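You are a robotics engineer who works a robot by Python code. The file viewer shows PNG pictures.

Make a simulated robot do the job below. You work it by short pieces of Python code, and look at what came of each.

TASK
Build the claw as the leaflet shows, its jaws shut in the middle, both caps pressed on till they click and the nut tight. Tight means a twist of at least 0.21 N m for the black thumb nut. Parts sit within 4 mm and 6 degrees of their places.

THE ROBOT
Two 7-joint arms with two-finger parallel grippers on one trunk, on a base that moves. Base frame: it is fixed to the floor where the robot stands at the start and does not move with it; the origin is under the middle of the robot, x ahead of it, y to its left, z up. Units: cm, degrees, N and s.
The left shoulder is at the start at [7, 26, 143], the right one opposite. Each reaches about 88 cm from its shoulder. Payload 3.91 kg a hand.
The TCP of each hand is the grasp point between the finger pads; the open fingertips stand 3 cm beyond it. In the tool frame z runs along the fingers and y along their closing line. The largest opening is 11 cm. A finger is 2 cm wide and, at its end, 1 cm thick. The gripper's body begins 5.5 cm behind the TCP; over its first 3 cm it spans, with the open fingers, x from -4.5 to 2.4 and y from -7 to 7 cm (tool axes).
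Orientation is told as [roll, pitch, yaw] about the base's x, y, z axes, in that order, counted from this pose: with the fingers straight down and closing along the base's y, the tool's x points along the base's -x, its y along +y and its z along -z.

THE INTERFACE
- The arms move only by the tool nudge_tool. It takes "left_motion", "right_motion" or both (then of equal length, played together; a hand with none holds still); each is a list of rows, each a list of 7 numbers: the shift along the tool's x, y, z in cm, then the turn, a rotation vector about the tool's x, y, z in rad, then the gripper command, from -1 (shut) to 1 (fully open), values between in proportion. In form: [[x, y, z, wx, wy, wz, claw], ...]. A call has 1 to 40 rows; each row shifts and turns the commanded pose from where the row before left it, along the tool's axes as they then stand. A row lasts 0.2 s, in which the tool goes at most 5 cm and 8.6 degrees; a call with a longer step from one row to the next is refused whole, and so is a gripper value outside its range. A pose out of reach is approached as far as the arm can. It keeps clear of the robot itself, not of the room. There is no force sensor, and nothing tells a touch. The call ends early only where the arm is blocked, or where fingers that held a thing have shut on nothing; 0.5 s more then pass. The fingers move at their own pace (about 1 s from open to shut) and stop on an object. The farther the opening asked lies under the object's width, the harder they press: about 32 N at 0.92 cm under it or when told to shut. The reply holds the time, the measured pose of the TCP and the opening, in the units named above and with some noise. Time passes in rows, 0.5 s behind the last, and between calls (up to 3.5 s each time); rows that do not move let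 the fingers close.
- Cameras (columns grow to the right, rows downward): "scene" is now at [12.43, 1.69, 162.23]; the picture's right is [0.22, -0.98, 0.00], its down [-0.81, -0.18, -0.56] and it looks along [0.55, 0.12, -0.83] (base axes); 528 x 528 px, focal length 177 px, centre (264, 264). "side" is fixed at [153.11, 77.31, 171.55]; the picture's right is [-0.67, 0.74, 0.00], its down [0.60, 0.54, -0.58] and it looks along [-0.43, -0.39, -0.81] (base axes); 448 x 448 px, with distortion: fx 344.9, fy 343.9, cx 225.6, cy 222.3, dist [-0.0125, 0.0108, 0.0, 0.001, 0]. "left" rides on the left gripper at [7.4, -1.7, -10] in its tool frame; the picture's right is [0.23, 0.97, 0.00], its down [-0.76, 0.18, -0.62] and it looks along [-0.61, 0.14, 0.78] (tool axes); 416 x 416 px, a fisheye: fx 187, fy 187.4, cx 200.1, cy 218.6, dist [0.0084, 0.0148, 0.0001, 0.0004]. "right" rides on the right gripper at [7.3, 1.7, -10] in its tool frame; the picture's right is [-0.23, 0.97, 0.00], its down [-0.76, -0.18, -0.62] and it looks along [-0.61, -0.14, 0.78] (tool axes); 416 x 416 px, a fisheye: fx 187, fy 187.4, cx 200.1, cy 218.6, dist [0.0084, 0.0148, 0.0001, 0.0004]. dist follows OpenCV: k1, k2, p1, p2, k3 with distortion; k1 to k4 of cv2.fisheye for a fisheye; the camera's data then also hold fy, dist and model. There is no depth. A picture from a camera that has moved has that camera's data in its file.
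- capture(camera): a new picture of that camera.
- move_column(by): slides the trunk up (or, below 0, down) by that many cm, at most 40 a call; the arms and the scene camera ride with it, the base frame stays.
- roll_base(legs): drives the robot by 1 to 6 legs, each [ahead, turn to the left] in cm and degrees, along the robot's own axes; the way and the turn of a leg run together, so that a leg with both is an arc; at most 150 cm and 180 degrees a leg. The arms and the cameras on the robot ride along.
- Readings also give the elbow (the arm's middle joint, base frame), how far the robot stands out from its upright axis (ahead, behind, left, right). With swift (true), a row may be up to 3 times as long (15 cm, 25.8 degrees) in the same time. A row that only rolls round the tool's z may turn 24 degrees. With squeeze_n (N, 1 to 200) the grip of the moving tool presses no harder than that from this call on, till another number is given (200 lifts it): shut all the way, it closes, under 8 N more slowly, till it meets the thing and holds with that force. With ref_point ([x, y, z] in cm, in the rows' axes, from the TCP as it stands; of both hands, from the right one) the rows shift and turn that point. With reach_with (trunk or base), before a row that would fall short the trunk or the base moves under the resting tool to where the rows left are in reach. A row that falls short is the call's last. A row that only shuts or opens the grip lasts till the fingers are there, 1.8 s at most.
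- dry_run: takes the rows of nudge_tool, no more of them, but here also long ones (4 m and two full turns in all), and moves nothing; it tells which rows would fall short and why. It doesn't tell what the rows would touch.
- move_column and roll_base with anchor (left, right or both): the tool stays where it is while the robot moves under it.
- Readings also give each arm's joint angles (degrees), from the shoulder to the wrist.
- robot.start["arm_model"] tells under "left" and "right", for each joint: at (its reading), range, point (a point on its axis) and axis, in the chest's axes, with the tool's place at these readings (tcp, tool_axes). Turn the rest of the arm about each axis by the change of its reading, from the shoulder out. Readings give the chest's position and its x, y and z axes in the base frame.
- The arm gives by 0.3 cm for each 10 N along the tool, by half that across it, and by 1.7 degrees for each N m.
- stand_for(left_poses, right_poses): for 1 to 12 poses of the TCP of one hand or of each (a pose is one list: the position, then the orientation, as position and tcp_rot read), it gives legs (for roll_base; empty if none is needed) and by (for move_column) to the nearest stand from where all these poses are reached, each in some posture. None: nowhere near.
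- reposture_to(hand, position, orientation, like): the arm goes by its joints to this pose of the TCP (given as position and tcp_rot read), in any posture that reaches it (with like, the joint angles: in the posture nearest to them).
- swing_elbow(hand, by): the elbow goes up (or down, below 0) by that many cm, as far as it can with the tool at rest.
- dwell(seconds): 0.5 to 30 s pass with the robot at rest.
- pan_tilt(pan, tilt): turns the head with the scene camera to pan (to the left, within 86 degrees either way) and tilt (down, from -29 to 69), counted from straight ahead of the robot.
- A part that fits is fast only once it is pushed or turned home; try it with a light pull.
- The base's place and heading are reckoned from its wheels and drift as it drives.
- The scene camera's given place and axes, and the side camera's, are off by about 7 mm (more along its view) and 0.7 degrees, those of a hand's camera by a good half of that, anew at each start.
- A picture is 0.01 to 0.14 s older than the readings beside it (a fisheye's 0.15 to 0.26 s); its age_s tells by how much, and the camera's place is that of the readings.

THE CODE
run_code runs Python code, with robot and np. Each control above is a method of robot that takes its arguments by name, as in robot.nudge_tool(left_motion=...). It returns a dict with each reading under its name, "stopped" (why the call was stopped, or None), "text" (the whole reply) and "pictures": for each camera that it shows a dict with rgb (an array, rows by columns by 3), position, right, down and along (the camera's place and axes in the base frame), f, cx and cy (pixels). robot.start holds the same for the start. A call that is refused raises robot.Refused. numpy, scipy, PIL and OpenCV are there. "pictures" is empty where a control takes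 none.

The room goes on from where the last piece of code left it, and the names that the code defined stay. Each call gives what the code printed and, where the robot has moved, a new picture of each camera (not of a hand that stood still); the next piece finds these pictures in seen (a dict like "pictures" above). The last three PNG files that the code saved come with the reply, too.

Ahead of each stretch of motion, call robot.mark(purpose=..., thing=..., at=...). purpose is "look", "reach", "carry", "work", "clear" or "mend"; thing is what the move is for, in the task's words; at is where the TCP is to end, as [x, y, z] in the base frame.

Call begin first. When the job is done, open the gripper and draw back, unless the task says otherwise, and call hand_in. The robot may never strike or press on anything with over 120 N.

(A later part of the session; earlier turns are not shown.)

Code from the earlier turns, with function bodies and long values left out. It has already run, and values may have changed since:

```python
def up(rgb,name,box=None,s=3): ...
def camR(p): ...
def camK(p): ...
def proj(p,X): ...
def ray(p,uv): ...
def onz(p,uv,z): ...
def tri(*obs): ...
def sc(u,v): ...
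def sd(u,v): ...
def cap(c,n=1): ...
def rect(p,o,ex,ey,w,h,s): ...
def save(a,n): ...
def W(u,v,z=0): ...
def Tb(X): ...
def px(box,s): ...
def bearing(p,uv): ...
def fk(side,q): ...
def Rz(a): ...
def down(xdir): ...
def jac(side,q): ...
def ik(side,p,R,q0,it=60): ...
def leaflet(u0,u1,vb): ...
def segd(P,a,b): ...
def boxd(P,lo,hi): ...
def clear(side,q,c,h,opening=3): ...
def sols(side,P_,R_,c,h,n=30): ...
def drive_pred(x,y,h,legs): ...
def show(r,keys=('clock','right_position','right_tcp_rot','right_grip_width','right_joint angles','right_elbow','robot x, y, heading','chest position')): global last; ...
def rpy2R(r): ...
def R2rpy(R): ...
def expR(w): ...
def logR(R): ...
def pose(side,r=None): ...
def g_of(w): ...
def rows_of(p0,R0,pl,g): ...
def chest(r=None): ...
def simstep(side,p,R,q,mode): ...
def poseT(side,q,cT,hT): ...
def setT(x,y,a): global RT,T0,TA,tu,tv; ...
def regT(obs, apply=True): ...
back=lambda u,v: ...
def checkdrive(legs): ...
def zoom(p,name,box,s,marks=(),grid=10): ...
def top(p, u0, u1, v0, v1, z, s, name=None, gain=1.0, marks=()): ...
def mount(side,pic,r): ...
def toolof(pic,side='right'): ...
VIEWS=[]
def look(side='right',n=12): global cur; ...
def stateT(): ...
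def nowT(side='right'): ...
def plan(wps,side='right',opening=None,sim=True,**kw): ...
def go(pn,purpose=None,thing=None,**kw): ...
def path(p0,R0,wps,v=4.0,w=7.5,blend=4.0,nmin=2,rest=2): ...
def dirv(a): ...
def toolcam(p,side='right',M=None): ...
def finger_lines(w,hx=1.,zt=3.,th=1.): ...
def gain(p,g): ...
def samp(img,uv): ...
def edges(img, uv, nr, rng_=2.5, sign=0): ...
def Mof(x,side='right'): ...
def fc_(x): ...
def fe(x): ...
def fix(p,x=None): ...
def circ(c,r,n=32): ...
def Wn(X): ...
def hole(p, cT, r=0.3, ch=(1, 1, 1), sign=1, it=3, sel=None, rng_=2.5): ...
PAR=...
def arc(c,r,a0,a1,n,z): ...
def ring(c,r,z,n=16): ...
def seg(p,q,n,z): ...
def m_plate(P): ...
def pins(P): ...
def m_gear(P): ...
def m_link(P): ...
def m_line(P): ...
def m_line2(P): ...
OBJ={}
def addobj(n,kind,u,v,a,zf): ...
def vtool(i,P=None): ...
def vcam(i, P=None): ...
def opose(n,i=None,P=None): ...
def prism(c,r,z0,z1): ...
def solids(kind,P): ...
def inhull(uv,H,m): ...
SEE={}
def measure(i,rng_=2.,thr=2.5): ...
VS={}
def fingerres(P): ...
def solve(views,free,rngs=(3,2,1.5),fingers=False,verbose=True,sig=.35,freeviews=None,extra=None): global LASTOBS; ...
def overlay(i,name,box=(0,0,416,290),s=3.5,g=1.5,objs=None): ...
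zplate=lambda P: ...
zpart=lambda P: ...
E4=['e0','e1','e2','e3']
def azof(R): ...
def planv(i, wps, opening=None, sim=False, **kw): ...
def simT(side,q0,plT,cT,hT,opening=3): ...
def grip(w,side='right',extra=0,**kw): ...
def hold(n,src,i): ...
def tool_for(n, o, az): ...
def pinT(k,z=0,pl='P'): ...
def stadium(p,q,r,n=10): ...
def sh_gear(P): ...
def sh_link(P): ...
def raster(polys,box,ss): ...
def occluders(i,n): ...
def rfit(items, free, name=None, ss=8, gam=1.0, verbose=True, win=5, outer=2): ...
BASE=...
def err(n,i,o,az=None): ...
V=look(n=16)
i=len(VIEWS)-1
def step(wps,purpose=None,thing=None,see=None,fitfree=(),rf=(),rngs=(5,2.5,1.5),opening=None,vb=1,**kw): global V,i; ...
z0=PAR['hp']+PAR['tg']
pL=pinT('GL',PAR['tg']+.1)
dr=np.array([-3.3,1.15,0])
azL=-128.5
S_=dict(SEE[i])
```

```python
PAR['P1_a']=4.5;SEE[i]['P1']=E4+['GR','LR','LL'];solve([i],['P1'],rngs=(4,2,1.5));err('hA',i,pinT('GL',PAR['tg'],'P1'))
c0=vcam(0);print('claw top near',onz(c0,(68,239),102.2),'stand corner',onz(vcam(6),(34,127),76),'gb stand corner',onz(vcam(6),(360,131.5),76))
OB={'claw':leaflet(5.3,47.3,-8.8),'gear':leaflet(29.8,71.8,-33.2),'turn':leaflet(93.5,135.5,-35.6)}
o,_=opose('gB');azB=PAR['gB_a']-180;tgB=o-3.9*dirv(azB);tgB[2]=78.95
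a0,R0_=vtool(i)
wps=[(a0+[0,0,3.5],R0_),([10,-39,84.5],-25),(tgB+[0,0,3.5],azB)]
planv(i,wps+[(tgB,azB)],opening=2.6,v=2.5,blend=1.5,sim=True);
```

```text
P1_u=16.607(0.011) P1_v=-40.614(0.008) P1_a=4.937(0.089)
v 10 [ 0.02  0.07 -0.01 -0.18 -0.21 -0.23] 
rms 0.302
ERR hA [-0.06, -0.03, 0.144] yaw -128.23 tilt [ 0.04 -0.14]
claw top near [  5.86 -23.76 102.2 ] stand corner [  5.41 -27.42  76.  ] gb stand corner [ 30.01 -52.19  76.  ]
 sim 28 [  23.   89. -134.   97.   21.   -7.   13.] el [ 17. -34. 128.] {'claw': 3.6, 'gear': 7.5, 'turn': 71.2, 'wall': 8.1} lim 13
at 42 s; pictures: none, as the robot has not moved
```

```python
robot.mark(purpose='clear',thing='first orange gear',at=W(*(a0+[0,0,3.5])).round(1).tolist())
grip(2.6)
zon=lambda P:P['zT']+P['tp']+P['tg']
o=pinT('GL',0,'P1');addobj('gL','gear',o[0],o[1],-128.3,zon)
S_={'P1':E4+['GR','LR','LL','S'],'gL':[],'gB':None,'l1':None,'st':None,'tb':None,'gs':None}
step(wps,'reach','second orange gear',see=S_,rf=['gL'],v=2.5,blend=1.5,vb=2,rngs=(7,3,1.5))
overlay(i,'a.png',(0,0,416,290),3.5);
```

```text
clock 42.9 
right_position [62.25, -2.67, 79.9] ('T', array([ 12.08, -43.94,  79.9 ]))
right_grip_width 2.61 
clock 48.3 
right_position [54.4, 6.02, 82.5] ('T', array([  8.59, -32.75,  82.5 ]))
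right_grip_width 2.61 
right_joint angles [17.2, 95.6, -125.5, 102.1, 18.2, -6.1, 9.8] 
right_elbow [61.42, 8.24, 131.52] ('T', array([ 15.9 , -33.68, 131.52]))
chest position [30.85, 64.46, 130.95] ('T', array([ 11.73,  30.17, 130.95]))
target [  8.65 -32.8   82.45]
view 11 tool T [  8.74 -32.74  82.47] tilt/az [-0.    0.01] -106.09 mount [ 7.27  1.6  -9.94]

v 11 [-0.11 -0.12  0.06 -0.05  0.46  0.26]  P1.e0:30,0.02/0.07 P1.e1:24,0.01/0.19 P1.e2:24,-0.09/0.19 P1.e3:24,0.32/0.13 P1.GR:13,-0.03/0.50 P1.LR:16,-0.02/0.40 P1.LL:16,-0.16/0.51 P1.S:13,0.36/0.43 gB.h:16,-0.23/0.24 gB.h2:16,-0.06/0.40 gB.s0:10,0.00/0.11 gB.s1:10,-0.43/0.12 l1.h0:16,-0.21/0.29 l1.h1:16,-0.05/0.20 l1.h2:16,0.18/0.23 l1.s0:16,-0.42/0.11 l1.s1:16,0.14/0.12 l1.e:9,-0.26/0.22 st.l:11,0.05/0.18 gs.l:29,0.06/0.18
rms 0.324
fit-cmd [-0.017, -0.057, 0.079] [-0.04  0.46  0.34]
rfit gL_u=14.646 gL_v=-40.804 gL_a=-128.521 rms 4.91
at 48 s; pictures: scene, right, side, a.png
```

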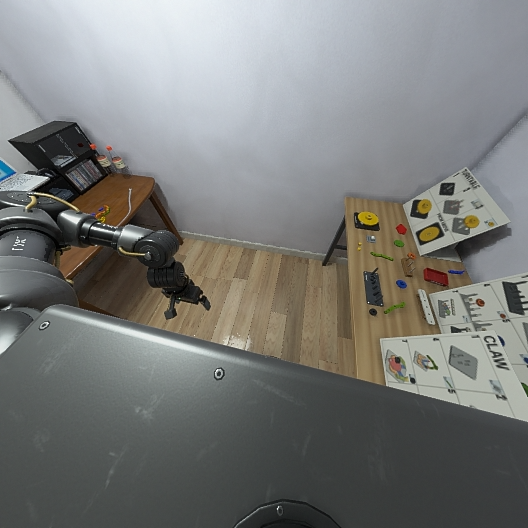

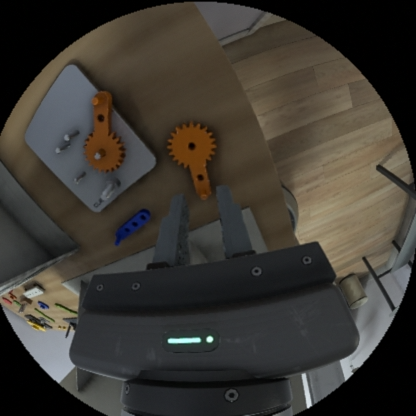

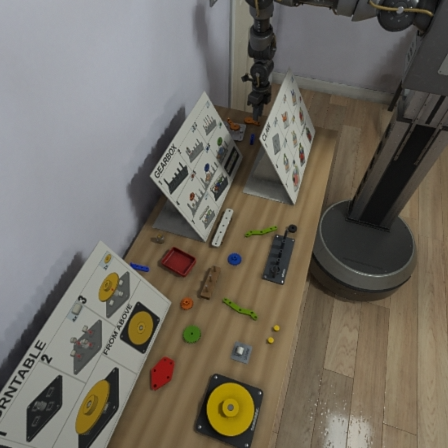

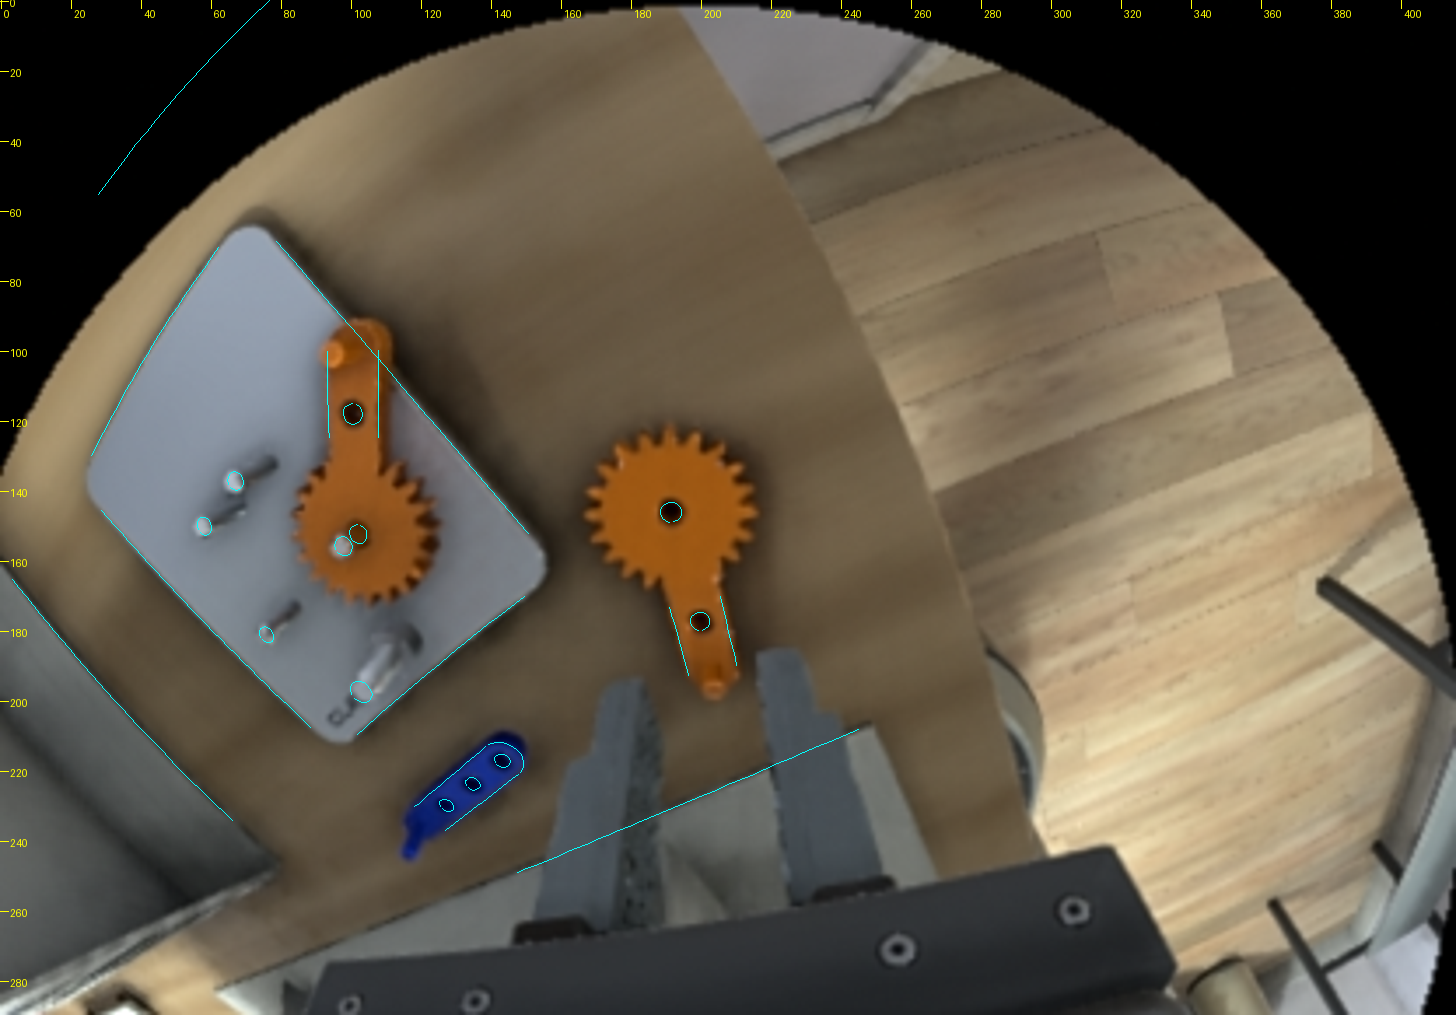

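```python
SEE[11]['P1']=None
solve([0,2,3,4,6,7,10,11],BASE+['P1'],rngs=(2,1.5),fingers=True,verbose=1)
sv=dict(PAR)
rfit([(k,'gB') for k in(3,6,10,11)],['gB','zT','tg'],outer=1);PAR.update(sv)
rfit([(k,'l1') for k in(3,6,7,11)],['l1','zT','tg','wl','La'],'a.png',outer=1);PAR.update(sv)
rfit([(11,'gB')],['gB']);rfit([(11,'gL')],['gL'],'b.png');print(pinT('GL',0,'P1'))
print('link pin tip',tri((vcam(3),(16.3,108.3)),(vcam(11),(116.3,243.3))),opose('l1')[0]+PAR['La']*dirv(PAR['l1_a']))
print('gear pin tip',tri((vcam(6),(63.7,127.3)),(vcam(11),(203.3,196.3)),(vcam(10),(62.6,157.6))),opose('gB')[0]+PAR['La']*dirv(PAR['gB_a']))
```

```text
P_u=19.991(0.058) P_v=-41.971(0.056) P_a=-0.676(0.167) gA_u=8.966(0.061) gA_v=-45.504(0.052) gA_a=173.066(0.217) gB_u=7.603(0.063) gB_v=-36.540(0.058) gB_a=73.919(0.195) l1_u=16.437(0.059) l1_v=-32.451(0.071) l1_a=8.843(0.187) st_v=-27.523(0.089) st_a=-0.677(0.181) tb_v=-54.868(0.084) tb_a=-0.923(0.180) gs_u=29.947(0.095) gs_a=-90.291(0.186) zT=75.828(0.100) tp=0.770(0.012) W=10.601(0.056) yb=-8.830(0.047) yf=4.379(0.024) rh=0.279(0.002) wa=0.723(0.005) wl=0.722(0.005) Lh=3.207(0.018) La=4.754(0.027) mright0=0.976(0.045) mright1=0.109(0.032) mright2=-0.433(0.036) mright3=-0.158(0.083) mright4=-0.018(0.109) mright5=0.352(0.119) fh=1.003(0.041) fo=0.073(0.010) hs=2.851(0.022) a=2.011(0.012) b=0.895(0.007) c=3.409(0.019) d=3.045(0.018) hp=1.795(0.014) rp=0.253(0.003) rs=0.307(0.005) P1_u=16.650(0.053) P1_v=-40.596(0.053) P1_a=5.136(0.176)
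v 0 [ 0.29  0.21  0.11 -0.32 -0.8   0.58] 
v 2 [-0.   -0.02  0.18 -0.41 -0.07 -0.13] 
v 3 [0.01 0.1  0.01 0.18 0.1  0.23] 
v 4 [-0.01 -0.1  -0.   -0.33 -0.11 -0.24] 
v 6 [ 0.04  0.03 -0.1  -0.12  0.07  0.  ] 
v 7 [-0.05  0.03 -0.03 -0.29  0.06 -0.11] 
v 10 [ 0.06  0.06 -0.01 -0.1  -0.05 -0.16] 
v 11 [-0.05 -0.08  0.05 -0.11  0.48  0.36] 
rms 0.274
rfit gB_u=7.623 gB_v=-36.533 gB_a=74.271 zT=75.981 tg=0.686 rms 3.69
rfit l1_u=16.431 l1_v=-32.429 l1_a=8.787 zT=75.973 tg=0.618 wl=0.701 La=4.779 rms 2.34
rfit gB_u=7.630 gB_v=-36.526 gB_a=74.242 rms 3.79
rfit gL_u=14.696 gL_v=-40.784 gL_a=-128.366 rms 5.09
[ 14.65 -40.78  76.6 ]
link pin tip (array([ 21.17, -31.71,  78.08]), [array([ 0.3, -0. ]), array([-0. ,  0.2])]) [ 21.13 -31.72  76.63]
gear pin tip (array([  8.94, -31.94,  77.7 ]), [array([0.1, 0.2]), array([0.1, 0.3]), array([ 0.2, -0.1])]) [  8.92 -31.95  76.63]
at 48 s; pictures: a.png, b.png
```

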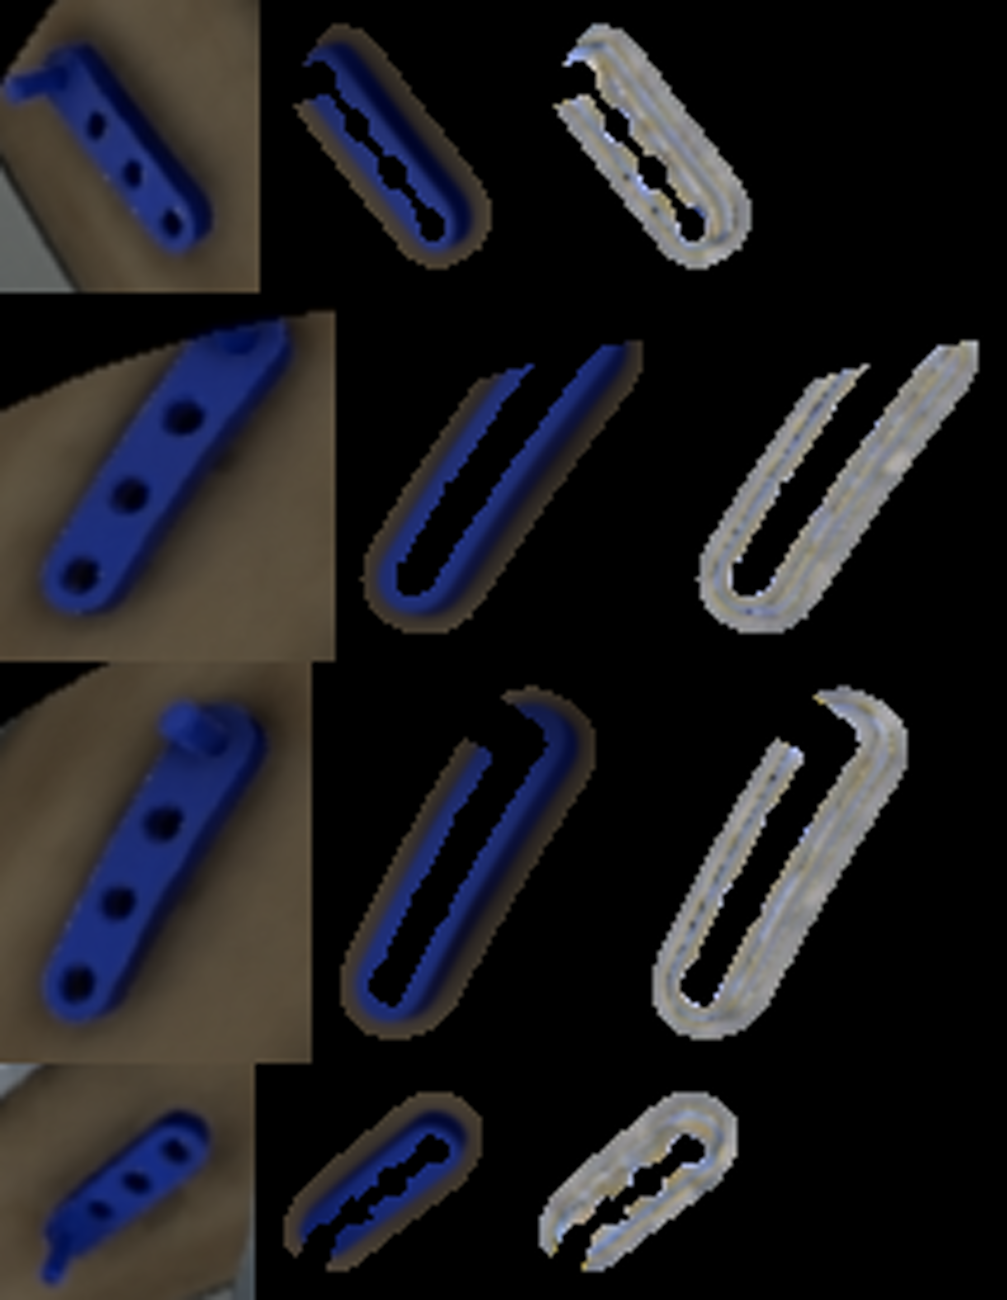

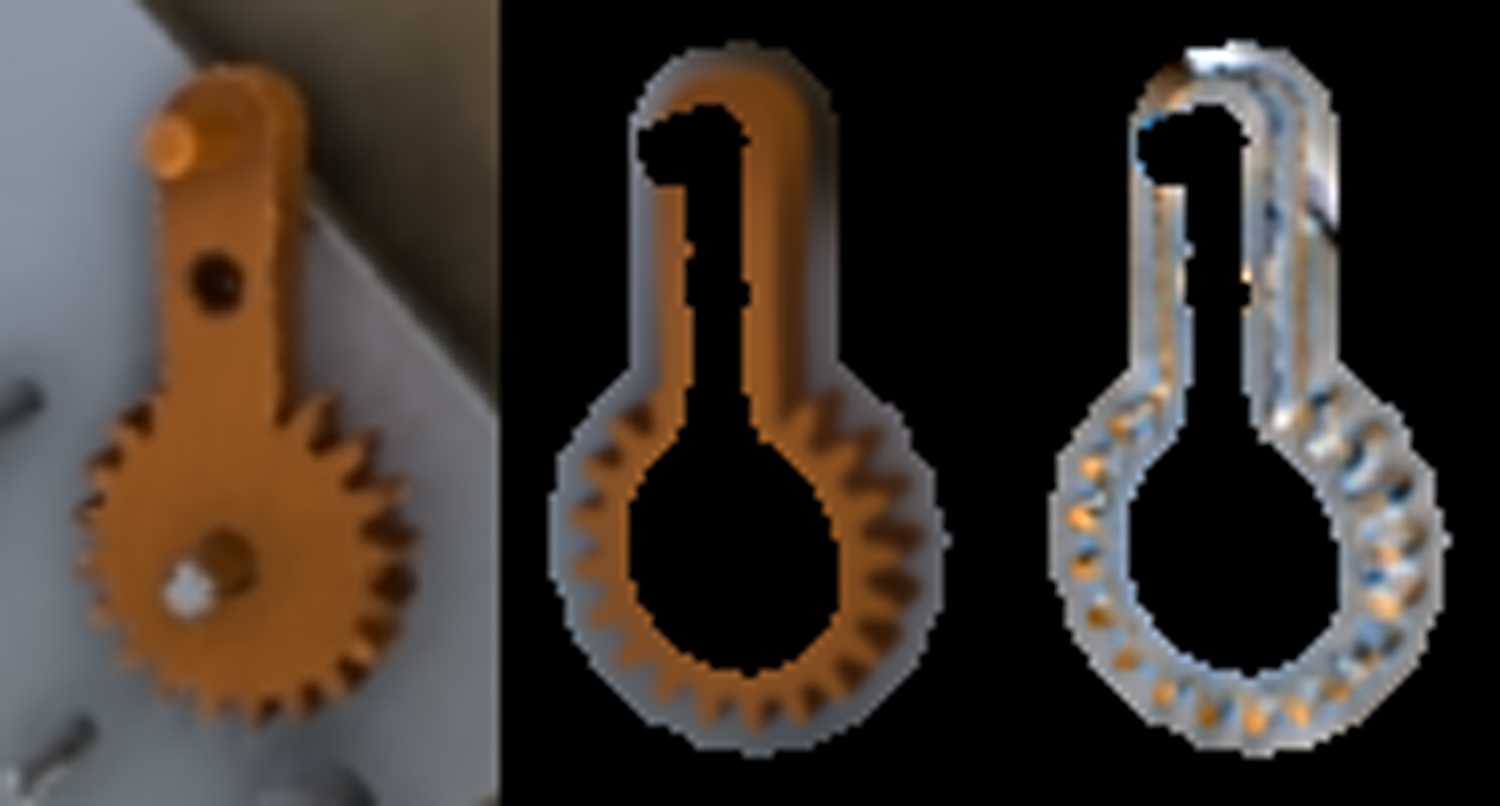

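```python
PAR['hlp']=1.45;PAR['hgp']=1.07
o,_=opose('gB');azB=PAR['gB_a']-180;tgB=o-3.9*dirv(azB);tgB[2]=79.07
S_={'P1':None,'gL':[],'gB':[],'l1':None,'st':None,'tb':None,'gs':None}
def pickstep(wps,thing,see,rf,squeeze=None,**kw):
    global i,V
    pn=planv(i,wps,rest=1,**kw);go(pn,'reach',thing);grip(None,pn['side'],**({'squeeze_n':squeeze} if squeeze else {}));V=look(pn['side'],16);i=len(VIEWS)-1;SEE[i]=dict(see);VS[i]=(.12,.12,.1,.3,.3,.3)
    if any(v is None or len(v) for v in SEE[i].values()): solve([i],[],rngs=(5,2.5,1.5))
    a,R=vtool(i);print('fit-cmd',(a-pn['pl'][-1][0]).round(3).tolist(),np.degrees(logR(R@pn['pl'][-1][1].T)))
    for n in rf: rfit([(i,n)],[n])
addobj('gB2','gear',PAR['gB_u'],PAR['gB_v'],PAR['gB_a'],zpart);S_.pop('gB');S_['gB2']=[]
pickstep([(tgB,azB)],'second orange gear',S_,['gB2'],v=1.5);hold('hB','gB2',i);overlay(i,'a.png',(0,0,416,290),3);
```

```text
clock 49.6 
right_position [54.44, 5.99, 79.14] ('T', array([  8.62, -32.8 ,  79.14]))
right_grip_width 2.61 
right_joint angles [15.9, 89.5, -126.6, 96.8, 20.9, -6.7, 12.9] 
right_elbow [62.27, 8.97, 127.58] ('T', array([ 16.98, -33.38, 127.58]))
chest position [30.86, 64.45, 130.95] ('T', array([ 11.74,  30.16, 130.95]))
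target [  8.69 -32.77  79.07]
clock 50.4 
right_position [54.39, 5.99, 79.11] ('T', array([  8.57, -32.78,  79.11]))
right_grip_width 1.29 
view 12 tool T [  8.57 -32.75  79.08] tilt/az [0.47 0.21] -106.01 mount [ 7.3   1.71 -9.95]

v 12 [ 0.11 -0.07 -0.04  0.1   0.27 -0.03] 
rms 0.34
fit-cmd [-0.013, -0.048, -0.023] [ 0.31 -0.2  -0.28]
rfit gB2_u=7.629 gB2_v=-36.535 gB2_a=74.170 rms 4.40
held [ 3.87  0.01 -2.39] -179.7919814499833 [-0.1  -0.36 -0.  ]
at 50 s; pictures: scene, right, side, a.png
```

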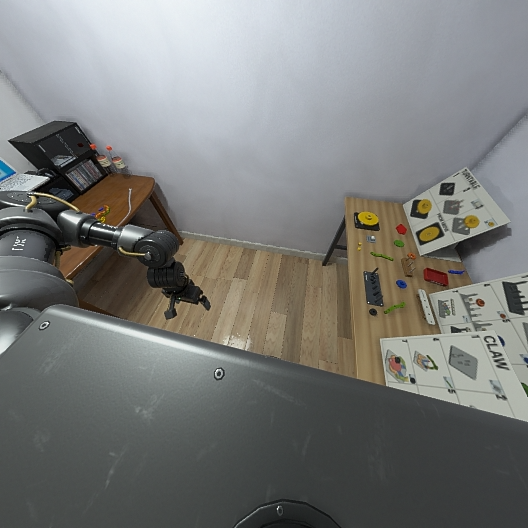

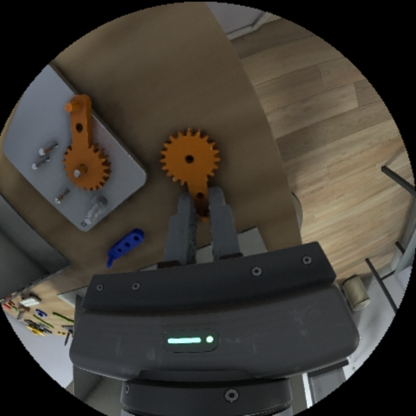

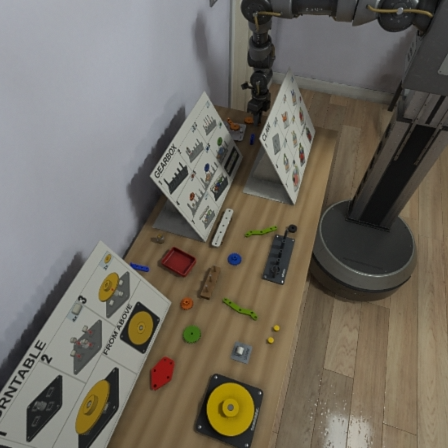

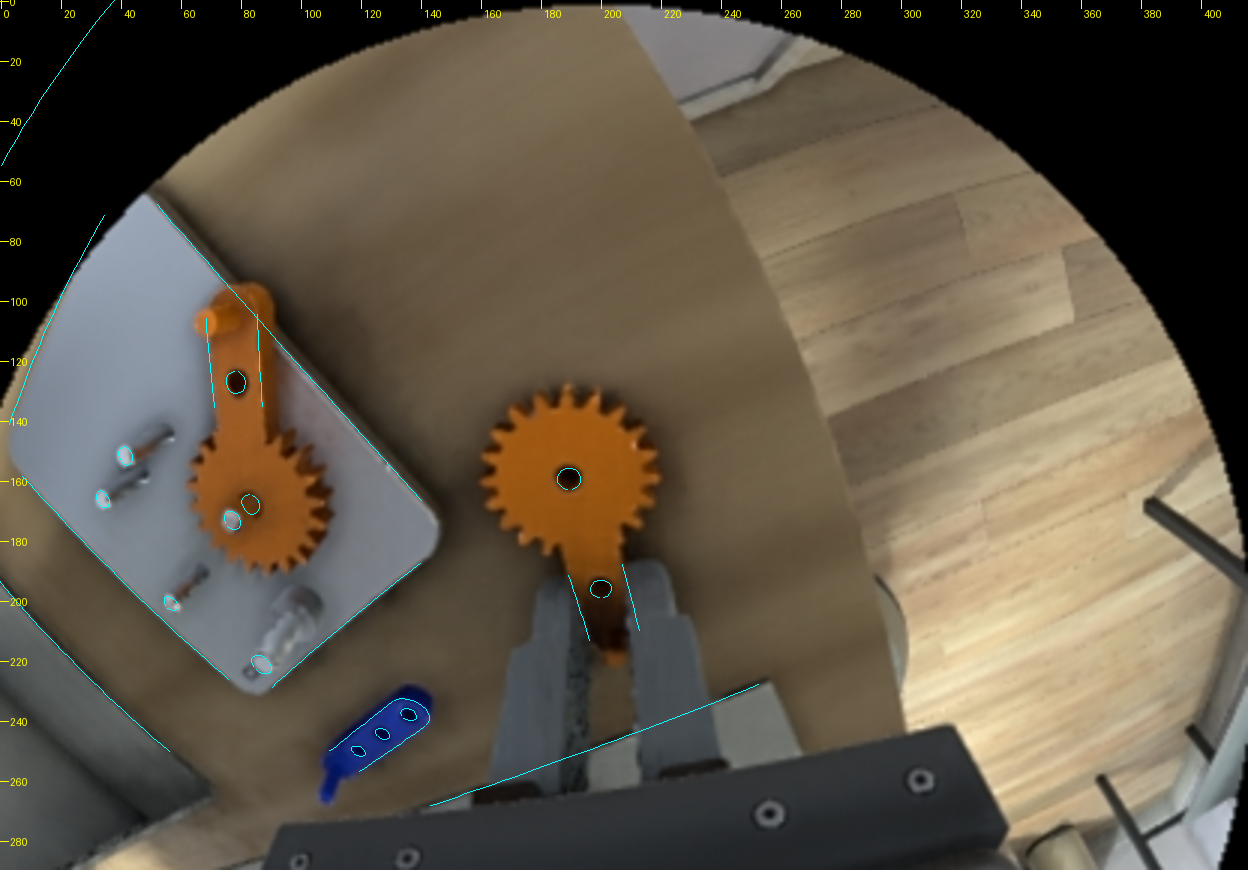

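```python
PL='P1'
def mirror(az): return 2*(PAR[PL+'_a']-90)-az
azR=mirror(PAR['gL_a']);a0,R0_=vtool(i);z0=PAR['hp']+PAR['tg']
t1=tool_for('hB',pinT('GR',z0+.4,PL),azR)
wps=[(a0+[0,-.3,3],R0_),([13.5,-37.5,84.3],-160),(t1[0]+[0,0,2.],t1[1]),t1]
pn=planv(i,wps,v=2.2,blend=1.,sim=True);print(azR,t1[0])
S_={'P1':None,'gL':[],'hB':[],'l1':None,'st':None,'tb':None,'gs':None}
```

```text
sim 22 [  35.   94. -112.   83.  -13.   10.  127.] el [ 17. -34. 130.] {'claw': 3.9, 'gear': 2.5, 'turn': 66.2, 'wall': 8.5} lim 21 
-41.36214958911478 [ 21.55 -42.96  82.01]
at 50 s; pictures: none, as the robot has not moved
```

```python
step(wps,'carry','second orange gear',see=S_,rf=['hB','gL'],v=2.2,blend=1.,vb=2,rngs=(7,3,1.5))
err('hB',i,pinT('GR',z0,PL));err('gL',i,pinT('GL',PAR['tg'],PL));print(mirror(PAR['gL_a']))
overlay(i,'a.png',(0,0,416,290),3.5);
```

```text
clock 54.9 
right_position [70.58, 2.34, 82.1] ('T', array([ 21.74, -42.88,  82.1 ]))
right_grip_width 1.29 
right_joint angles [26.9, 93.7, -104.8, 82.3, -12.3, 10.6, 127.2] 
right_elbow [62.72, 8.78, 130.42] ('T', array([ 17.31, -33.74, 130.42]))
chest position [30.81, 64.57, 131.37] ('T', array([ 11.74,  30.29, 131.37]))
target [ 21.55 -42.96  82.01]
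view 13 tool T [ 21.86 -42.86  82.12] tilt/az [ 0.11 -0.19] 138.65 mount [ 7.28  1.83 -9.96]

v 13 [-0.07 -0.1  -0.12 -0.05  0.48  0.11]  P1.e0:9,0.30/0.14 P1.e1:24,-0.03/0.29 P1.e2:23,0.04/0.12 P1.e3:23,-0.15/0.21 P1.GL:16,-0.06/0.38 P1.LR:16,0.15/0.40 P1.LL:16,-0.11/0.32 P1.S:15,-0.08/0.60 l1.h0:16,-0.30/0.19 l1.h1:16,-0.03/0.15 l1.h2:16,-0.20/0.16 l1.s0:16,0.15/0.19 l1.s1:16,-0.06/0.12 l1.e:9,0.28/0.17 st.l:6,-0.25/0.07 tb.l:30,0.09/0.27 gs.l:22,-0.06/0.17
rms 0.302
fit-cmd [0.229, -0.002, -0.01] [0.07 0.57 0.33]
rfit hB_u=3.867 hB_v=0.014 hB_a=-179.843 rms 4.87
rfit gL_u=14.644 gL_v=-40.835 gL_a=-128.308 rms 4.65
ERR hB [0.197, -0.019, 0.423] yaw -41.09 tilt [ 0.57 -0.07]
ERR gL [-0.003, -0.059, 0.0] yaw -128.31 tilt [0. 0.]
-41.419622074770615
at 55 s; pictures: scene, right, side, a.png
```

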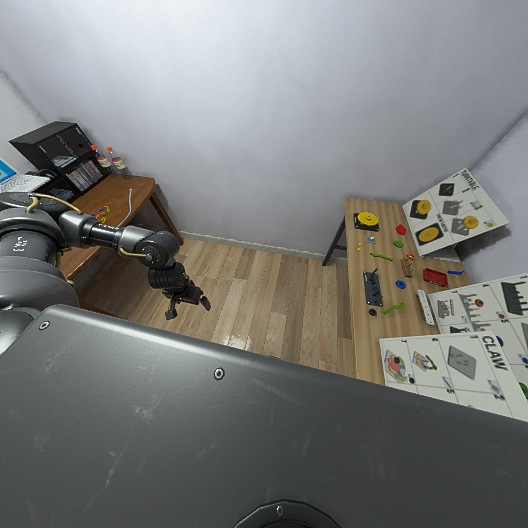

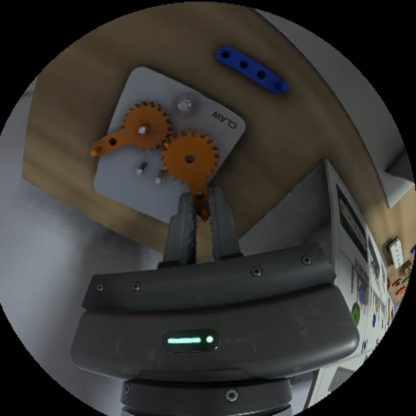

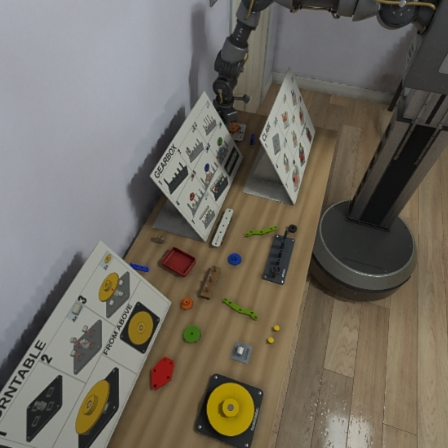

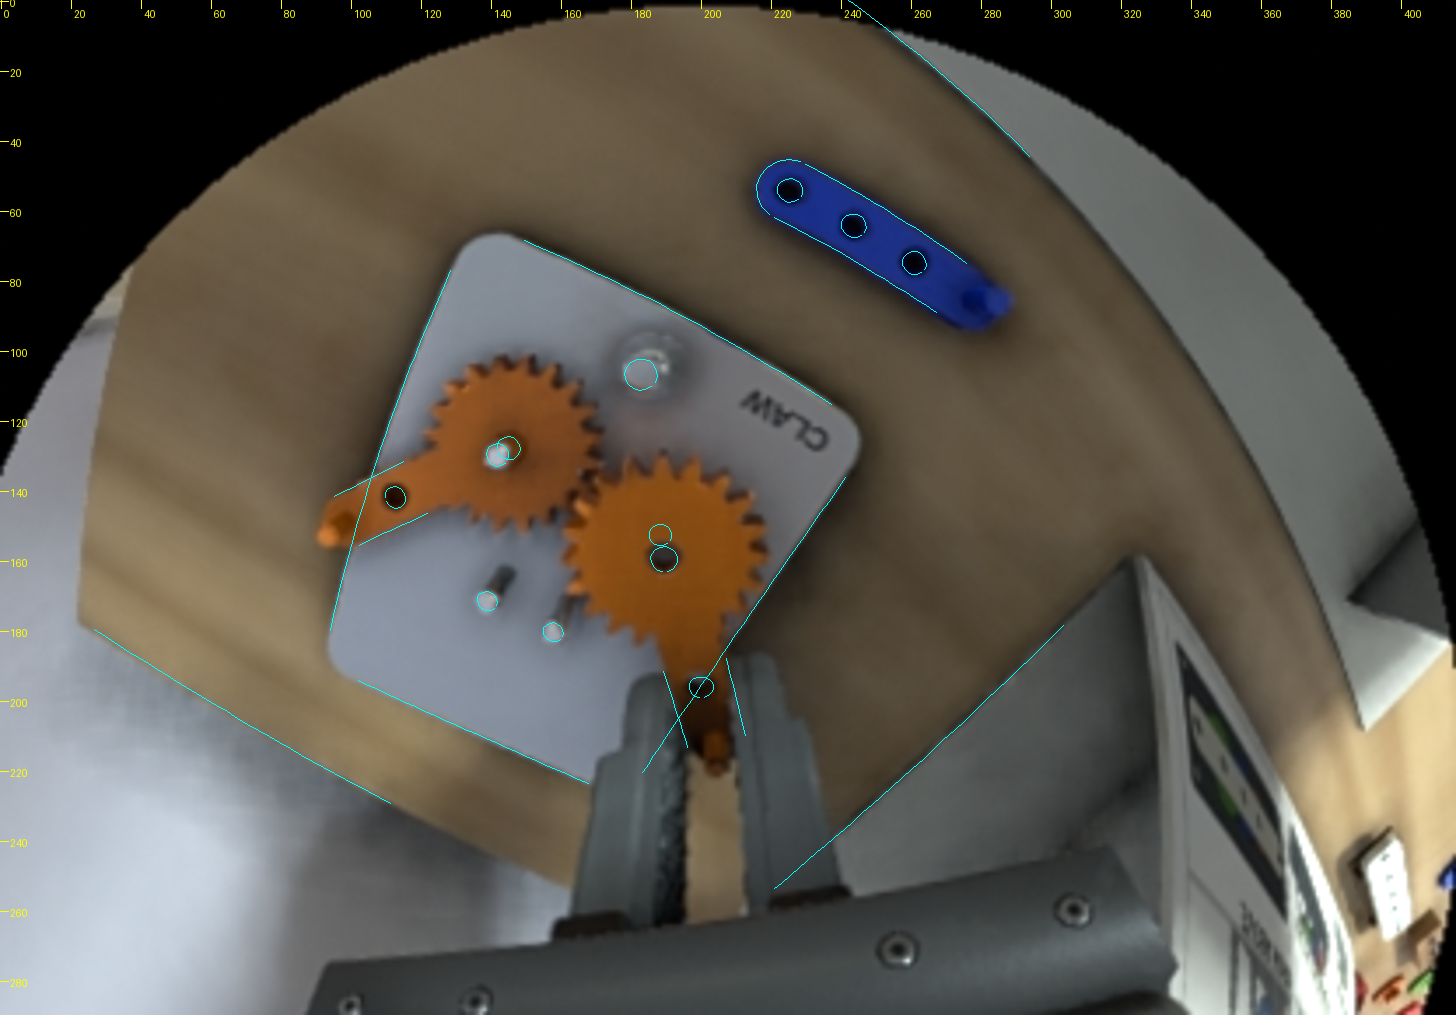

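```python
PAR['dzg']=0.;zon=lambda P:P['zT']+P['tp']+P['tg']+P['dzg'];OBJ['gL']=('gear',zon)
solve([2,3,4,6,7,10,11,12,13],[b for b in BASE]+['P1'],rngs=(2,1.5),fingers=True,verbose=1)
rfit([(k,'gL') for k in(11,12,13)],['gL','dzg'],outer=1);err('gL',i,pinT('GL',PAR['tg'],PL))
rfit([(12,'gB2')],['gB2'],outer=1);hold('hB','gB2',12);rfit([(13,'hB')],['hB'],outer=1)
z0=PAR['hp']+PAR['tg'];err('hB',i,pinT('GR',z0,PL));azR=mirror(PAR['gL_a'])
step([tool_for('hB',pinT('GR',z0+.2,PL),azR)],'carry','second orange gear',rf=['hB'],v=.3)
err('hB',i,pinT('GR',z0,PL))
```

```text
P_u=20.026(0.054) P_v=-41.962(0.050) P_a=-0.706(0.159) gA_u=8.941(0.056) gA_v=-45.499(0.050) gA_a=173.152(0.213) gB_u=7.576(0.057) gB_v=-36.494(0.053) gB_a=73.918(0.188) l1_u=16.459(0.053) l1_v=-32.383(0.065) l1_a=8.886(0.173) st_v=-27.429(0.088) st_a=-0.707(0.169) tb_v=-54.921(0.089) tb_a=-0.927(0.172) gs_u=30.048(0.100) gs_a=-90.250(0.175) zT=75.764(0.099) tp=0.777(0.011) W=10.655(0.062) yb=-8.873(0.052) yf=4.410(0.026) rh=0.282(0.002) wa=0.727(0.005) wl=0.726(0.005) Lh=3.223(0.020) La=4.774(0.029) mright0=0.986(0.040) mright1=0.111(0.031) mright2=-0.434(0.035) mright3=-0.149(0.080) mright4=-0.009(0.101) mright5=0.350(0.118) fh=0.992(0.037) fo=0.073(0.010) hs=2.848(0.020) a=2.017(0.013) b=0.899(0.007) c=3.418(0.021) d=3.082(0.019) hp=1.813(0.013) rp=0.258(0.003) rs=0.308(0.004) P1_u=16.669(0.046) P1_v=-40.584(0.045) P1_a=5.273(0.161)
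v 2 [ 0.01  0.01  0.26 -0.44 -0.12 -0.15] 
v 3 [-0.01  0.09  0.04  0.14  0.1   0.22] 
v 4 [-0.02 -0.11  0.   -0.35 -0.13 -0.27] 
v 6 [ 0.05  0.05 -0.07 -0.16  0.02 -0.02] 
v 7 [-0.02  0.05 -0.01 -0.31 -0.   -0.14] 
v 10 [ 0.08  0.08  0.01 -0.11 -0.08 -0.16] 
v 11 [-0.1  -0.05  0.09 -0.12  0.51  0.41] 
v 12 [ 0.05 -0.05 -0.02  0.11  0.29  0.06] 
v 13 [-0.04 -0.06 -0.09 -0.04  0.46  0.14] 
rms 0.285
rfit gL_u=14.673 gL_v=-40.768 gL_a=-128.368 dzg=0.047 rms 5.06
ERR gL [0.013, 0.001, 0.047] yaw -128.37 tilt [0. 0.]
rfit gB2_u=7.597 gB2_v=-36.507 gB2_a=74.293 rms 4.50
held [ 3.86  0.03 -2.47] -179.7566626978835 [-0.08 -0.36 -0.  ]
rfit hB_u=3.855 hB_v=0.024 hB_a=-179.821 rms 4.77
ERR hB [0.207, -0.015, 0.409] yaw -41.03 tilt [ 0.57 -0.07]
clock 55.9 
right_position [70.26, 2.13, 81.88] ('T', array([ 21.36, -42.94,  81.88]))
right_grip_width 1.29 
right_joint angles [26.2, 93.7, -106.1, 82.6, -9.2, 10.2, 127.8] 
right_elbow [62.77, 8.9, 130.21] ('T', array([ 17.4 , -33.65, 130.21]))
chest position [30.81, 64.56, 131.37] ('T', array([ 11.74,  30.28, 131.37]))
target [ 21.58 -42.91  81.85]
view 14 tool T [ 21.45 -42.87  81.91] tilt/az [ 1.08 -0.36] 138.6 mount [  7.3    1.82 -10.  ]

v 14 [-0.03 -0.01 -0.01 -0.17  0.41  0.13] 
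rms 0.313
fit-cmd [-0.158, 0.029, 0.046] [-0.23 -0.46  0.01]
rfit hB_u=3.857 hB_v=0.024 hB_a=-179.912 rms 4.84
ERR hB [-0.14, 0.02, 0.213] yaw -41.17 tilt [-0.46  0.23]
at 56 s; pictures: scene, right, side
```

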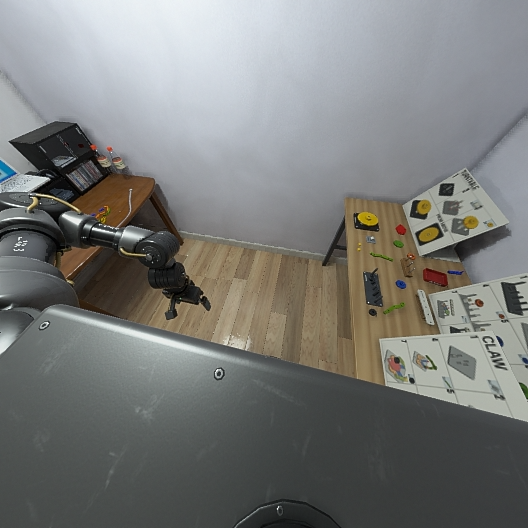

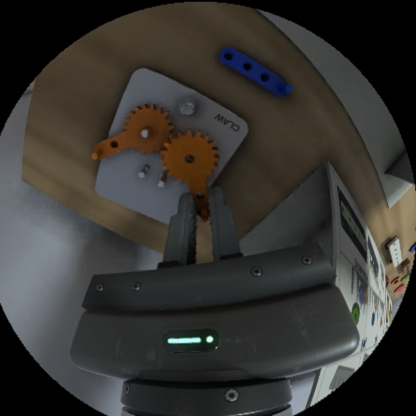

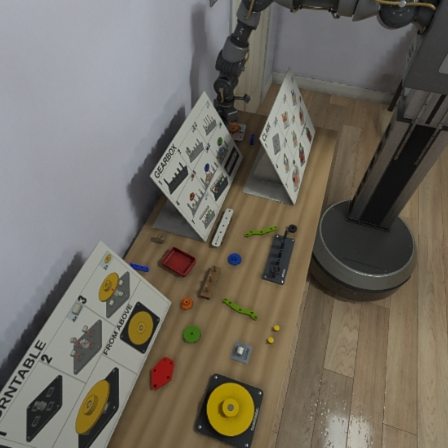

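```python
def shift(d,*a,rot=0,**k):
    p,R=vtool(i);ds=np.atleast_2d(d);step([(p+x,Rz(rot)@R) for x in ds],*a,**k)
shift([.12,-.015,-.06],rf=['hB'],v=.2)
err('hB',i,pinT('GR',z0,PL))
```

```text
clock 56.7 
right_position [70.38, 2.18, 82.04] ('T', array([ 21.49, -42.94,  82.04]))
right_grip_width 1.29 
right_joint angles [26.2, 93.6, -106.0, 82.5, -9.4, 10.2, 127.7] 
right_elbow [63.09, 8.29, 130.55] ('T', array([ 17.44, -34.34, 130.55]))
chest position [30.82, 64.55, 131.37] ('T', array([ 11.74,  30.27, 131.37]))
target [ 21.54 -42.9   81.84]
view 15 tool T [ 21.5  -42.9   81.88] tilt/az [ 1.06 -0.45] 138.64 mount [ 7.37  1.76 -9.8 ]

v 15 [ 0.02  0.01 -0.04 -0.14  0.38  0.13] 
rms 0.292
fit-cmd [-0.027, 0.013, -0.001] [-0.07 -0.01  0.04]
rfit hB_u=3.857 hB_v=0.023 hB_a=-179.839 rms 4.82
ERR hB [-0.047, 0.014, 0.149] yaw -41.06 tilt [-0.47  0.29]
at 57 s; pictures: scene, side
```

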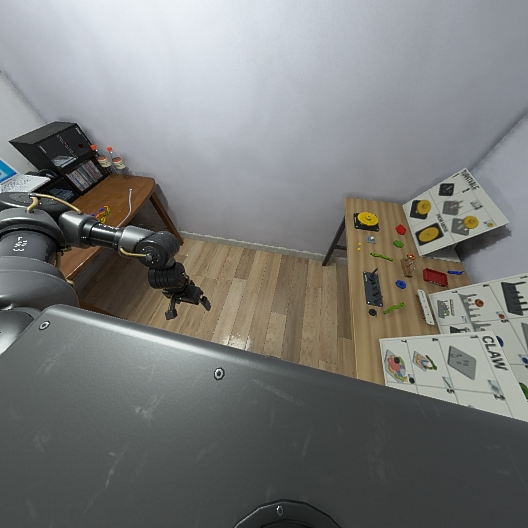

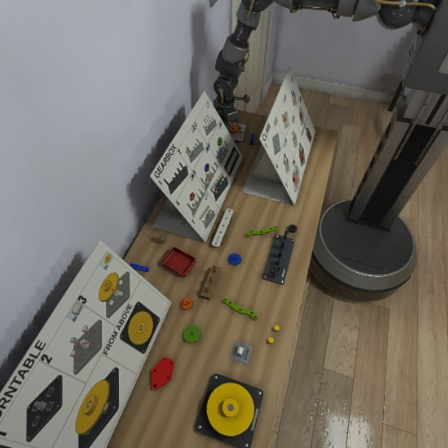

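```python
shift([[.045,-.012,-.06],[.045,-.012,-.45]],rf=['hB'],v=.17,blend=.01)
err('hB',i,pinT('GR',z0,PL));zoom(gain(V,1.5),'a.png',(100,80,260,230),7);
```

```text
clock 58.2 
right_position [70.43, 2.22, 81.34] ('T', array([ 21.55, -42.93,  81.34]))
right_grip_width 1.29 
right_joint angles [25.9, 92.7, -106.3, 81.5, -8.8, 10.3, 128.1] 
right_elbow [62.75, 8.89, 129.64] ('T', array([ 17.38, -33.65, 129.64]))
chest position [30.82, 64.56, 131.37] ('T', array([ 11.75,  30.28, 131.37]))
target [ 21.56 -42.9   81.39]
view 16 tool T [ 21.56 -42.91  81.43] tilt/az [ 1.14 -0.47] 138.69 mount [  7.36   1.73 -10.04]

v 16 [ 0.01 -0.02 -0.18 -0.02  0.39  0.08] 
rms 0.325
fit-cmd [0.008, -0.033, -0.139] [ 0.1  -0.06 -0.01]
rfit hB_u=3.859 hB_v=0.020 hB_a=-179.994 rms 4.47
ERR hB [0.009, -0.024, -0.439] yaw -41.22 tilt [-0.53  0.2 ]
at 58 s; pictures: scene, right, side, a.png
```

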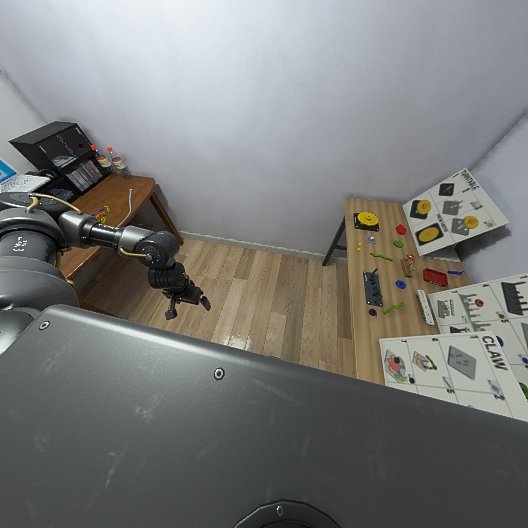

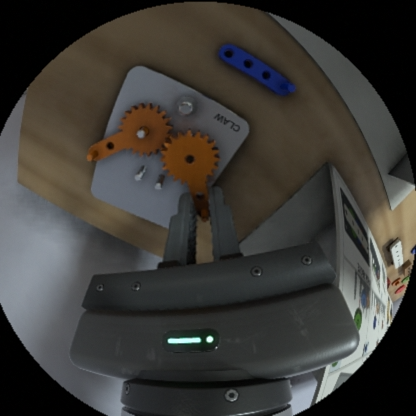

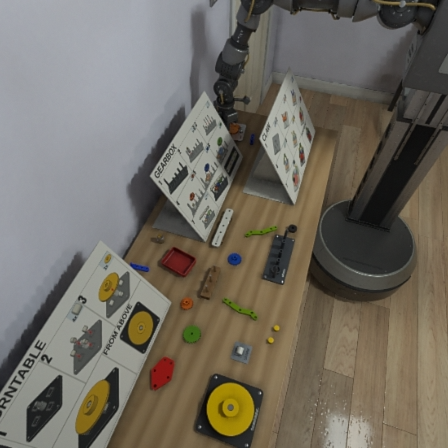

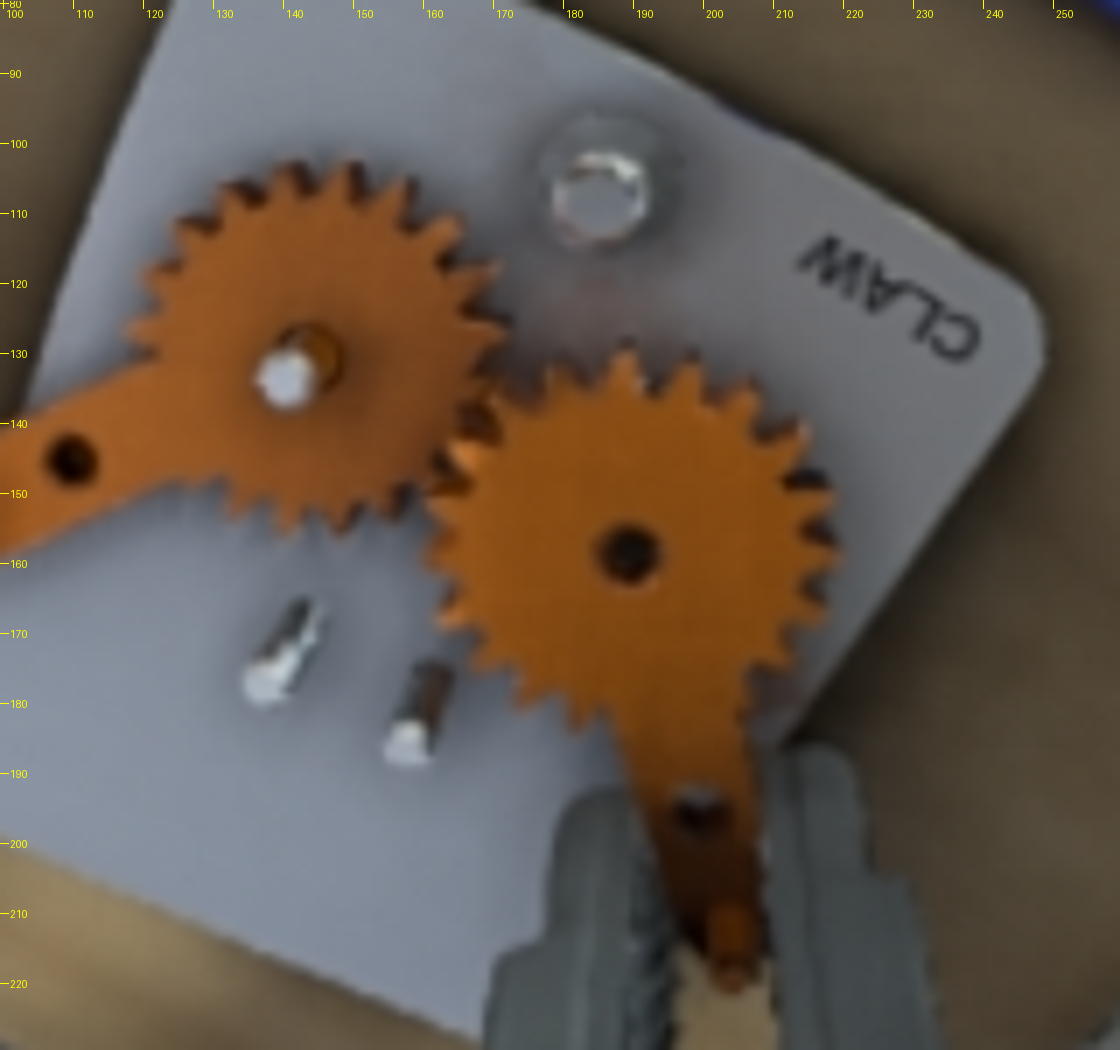

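```python
shift([[0,.02,-.85]],rf=['hB','gL'],v=.25)
err('hB',i,pinT('GR',PAR['tg'],PL))
p_=opose('hB',i)[0]-pinT('GR',PAR['tg'],PL)
if p_[2]<.62 and abs(PAR['hB_u']-3.858)<.03:
    shift([[-p_[0]*.5,-p_[1]*.5,-(p_[2]-.06)]],rf=['hB','gL'],v=.25);err('hB',i,pinT('GR',PAR['tg'],PL))
zoom(gain(V,1.5),'a.png',(80,80,260,230),7);
```

```text
clock 59.9 
right_position [70.35, 2.26, 80.55] ('T', array([ 21.5 , -42.86,  80.55]))
right_grip_width 1.29 
right_joint angles [25.5, 91.4, -106.7, 80.3, -7.9, 10.4, 128.6] 
right_elbow [63.76, 9.22, 129.35] ('T', array([ 18.43, -33.78, 129.35]))
chest position [30.81, 64.55, 131.37] ('T', array([ 11.73,  30.27, 131.37]))
target [ 21.57 -42.91  80.4 ]
view 17 tool T [ 21.7  -42.91  80.58] tilt/az [ 1.03 -0.48] 138.58 mount [ 7.15  1.83 -9.99]

v 17 [-0.13 -0.02 -0.09  0.01  0.36  0.21] 
rms 0.345
fit-cmd [0.009, -0.013, 0.088] [0.02 0.08 0.02]
rfit hB_u=3.858 hB_v=0.017 hB_a=-179.999 rms 4.58
rfit gL_u=14.661 gL_v=-40.809 gL_a=-128.150 rms 4.55
ERR hB [0.016, -0.015, 0.617] yaw -41.20 tilt [-0.45  0.18]
clock 61.2 
right_position [70.39, 2.3, 80.0] ('T', array([ 21.55, -42.84,  80.  ]))
right_grip_width 1.29 
right_joint angles [25.1, 90.7, -106.9, 79.6, -7.2, 10.4, 128.9] 
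right_elbow [63.74, 9.15, 128.55] ('T', array([ 18.39, -33.83, 128.55]))
chest position [30.83, 64.55, 131.37] ('T', array([ 11.75,  30.26, 131.37]))
target [ 21.57 -42.91  79.93]
view 18 tool T [ 21.72 -42.88  79.96] tilt/az [ 1.09 -0.46] 138.76 mount [ 7.18  1.78 -9.92]

v 18 [-0.17 -0.04  0.01 -0.04  0.44  0.02] 
rms 0.371
fit-cmd [-0.018, -0.006, 0.043] [-0.02  0.03 -0.  ]
rfit hB_u=3.856 hB_v=0.014 hB_a=-180.046 rms 3.61
rfit gL_u=14.664 gL_v=-40.803 gL_a=-128.160 rms 4.62
ERR hB [-0.008, -0.014, 0.103] yaw -41.25 tilt [-0.43  0.2 ]
at 61 s; pictures: scene, right, side, a.png
```

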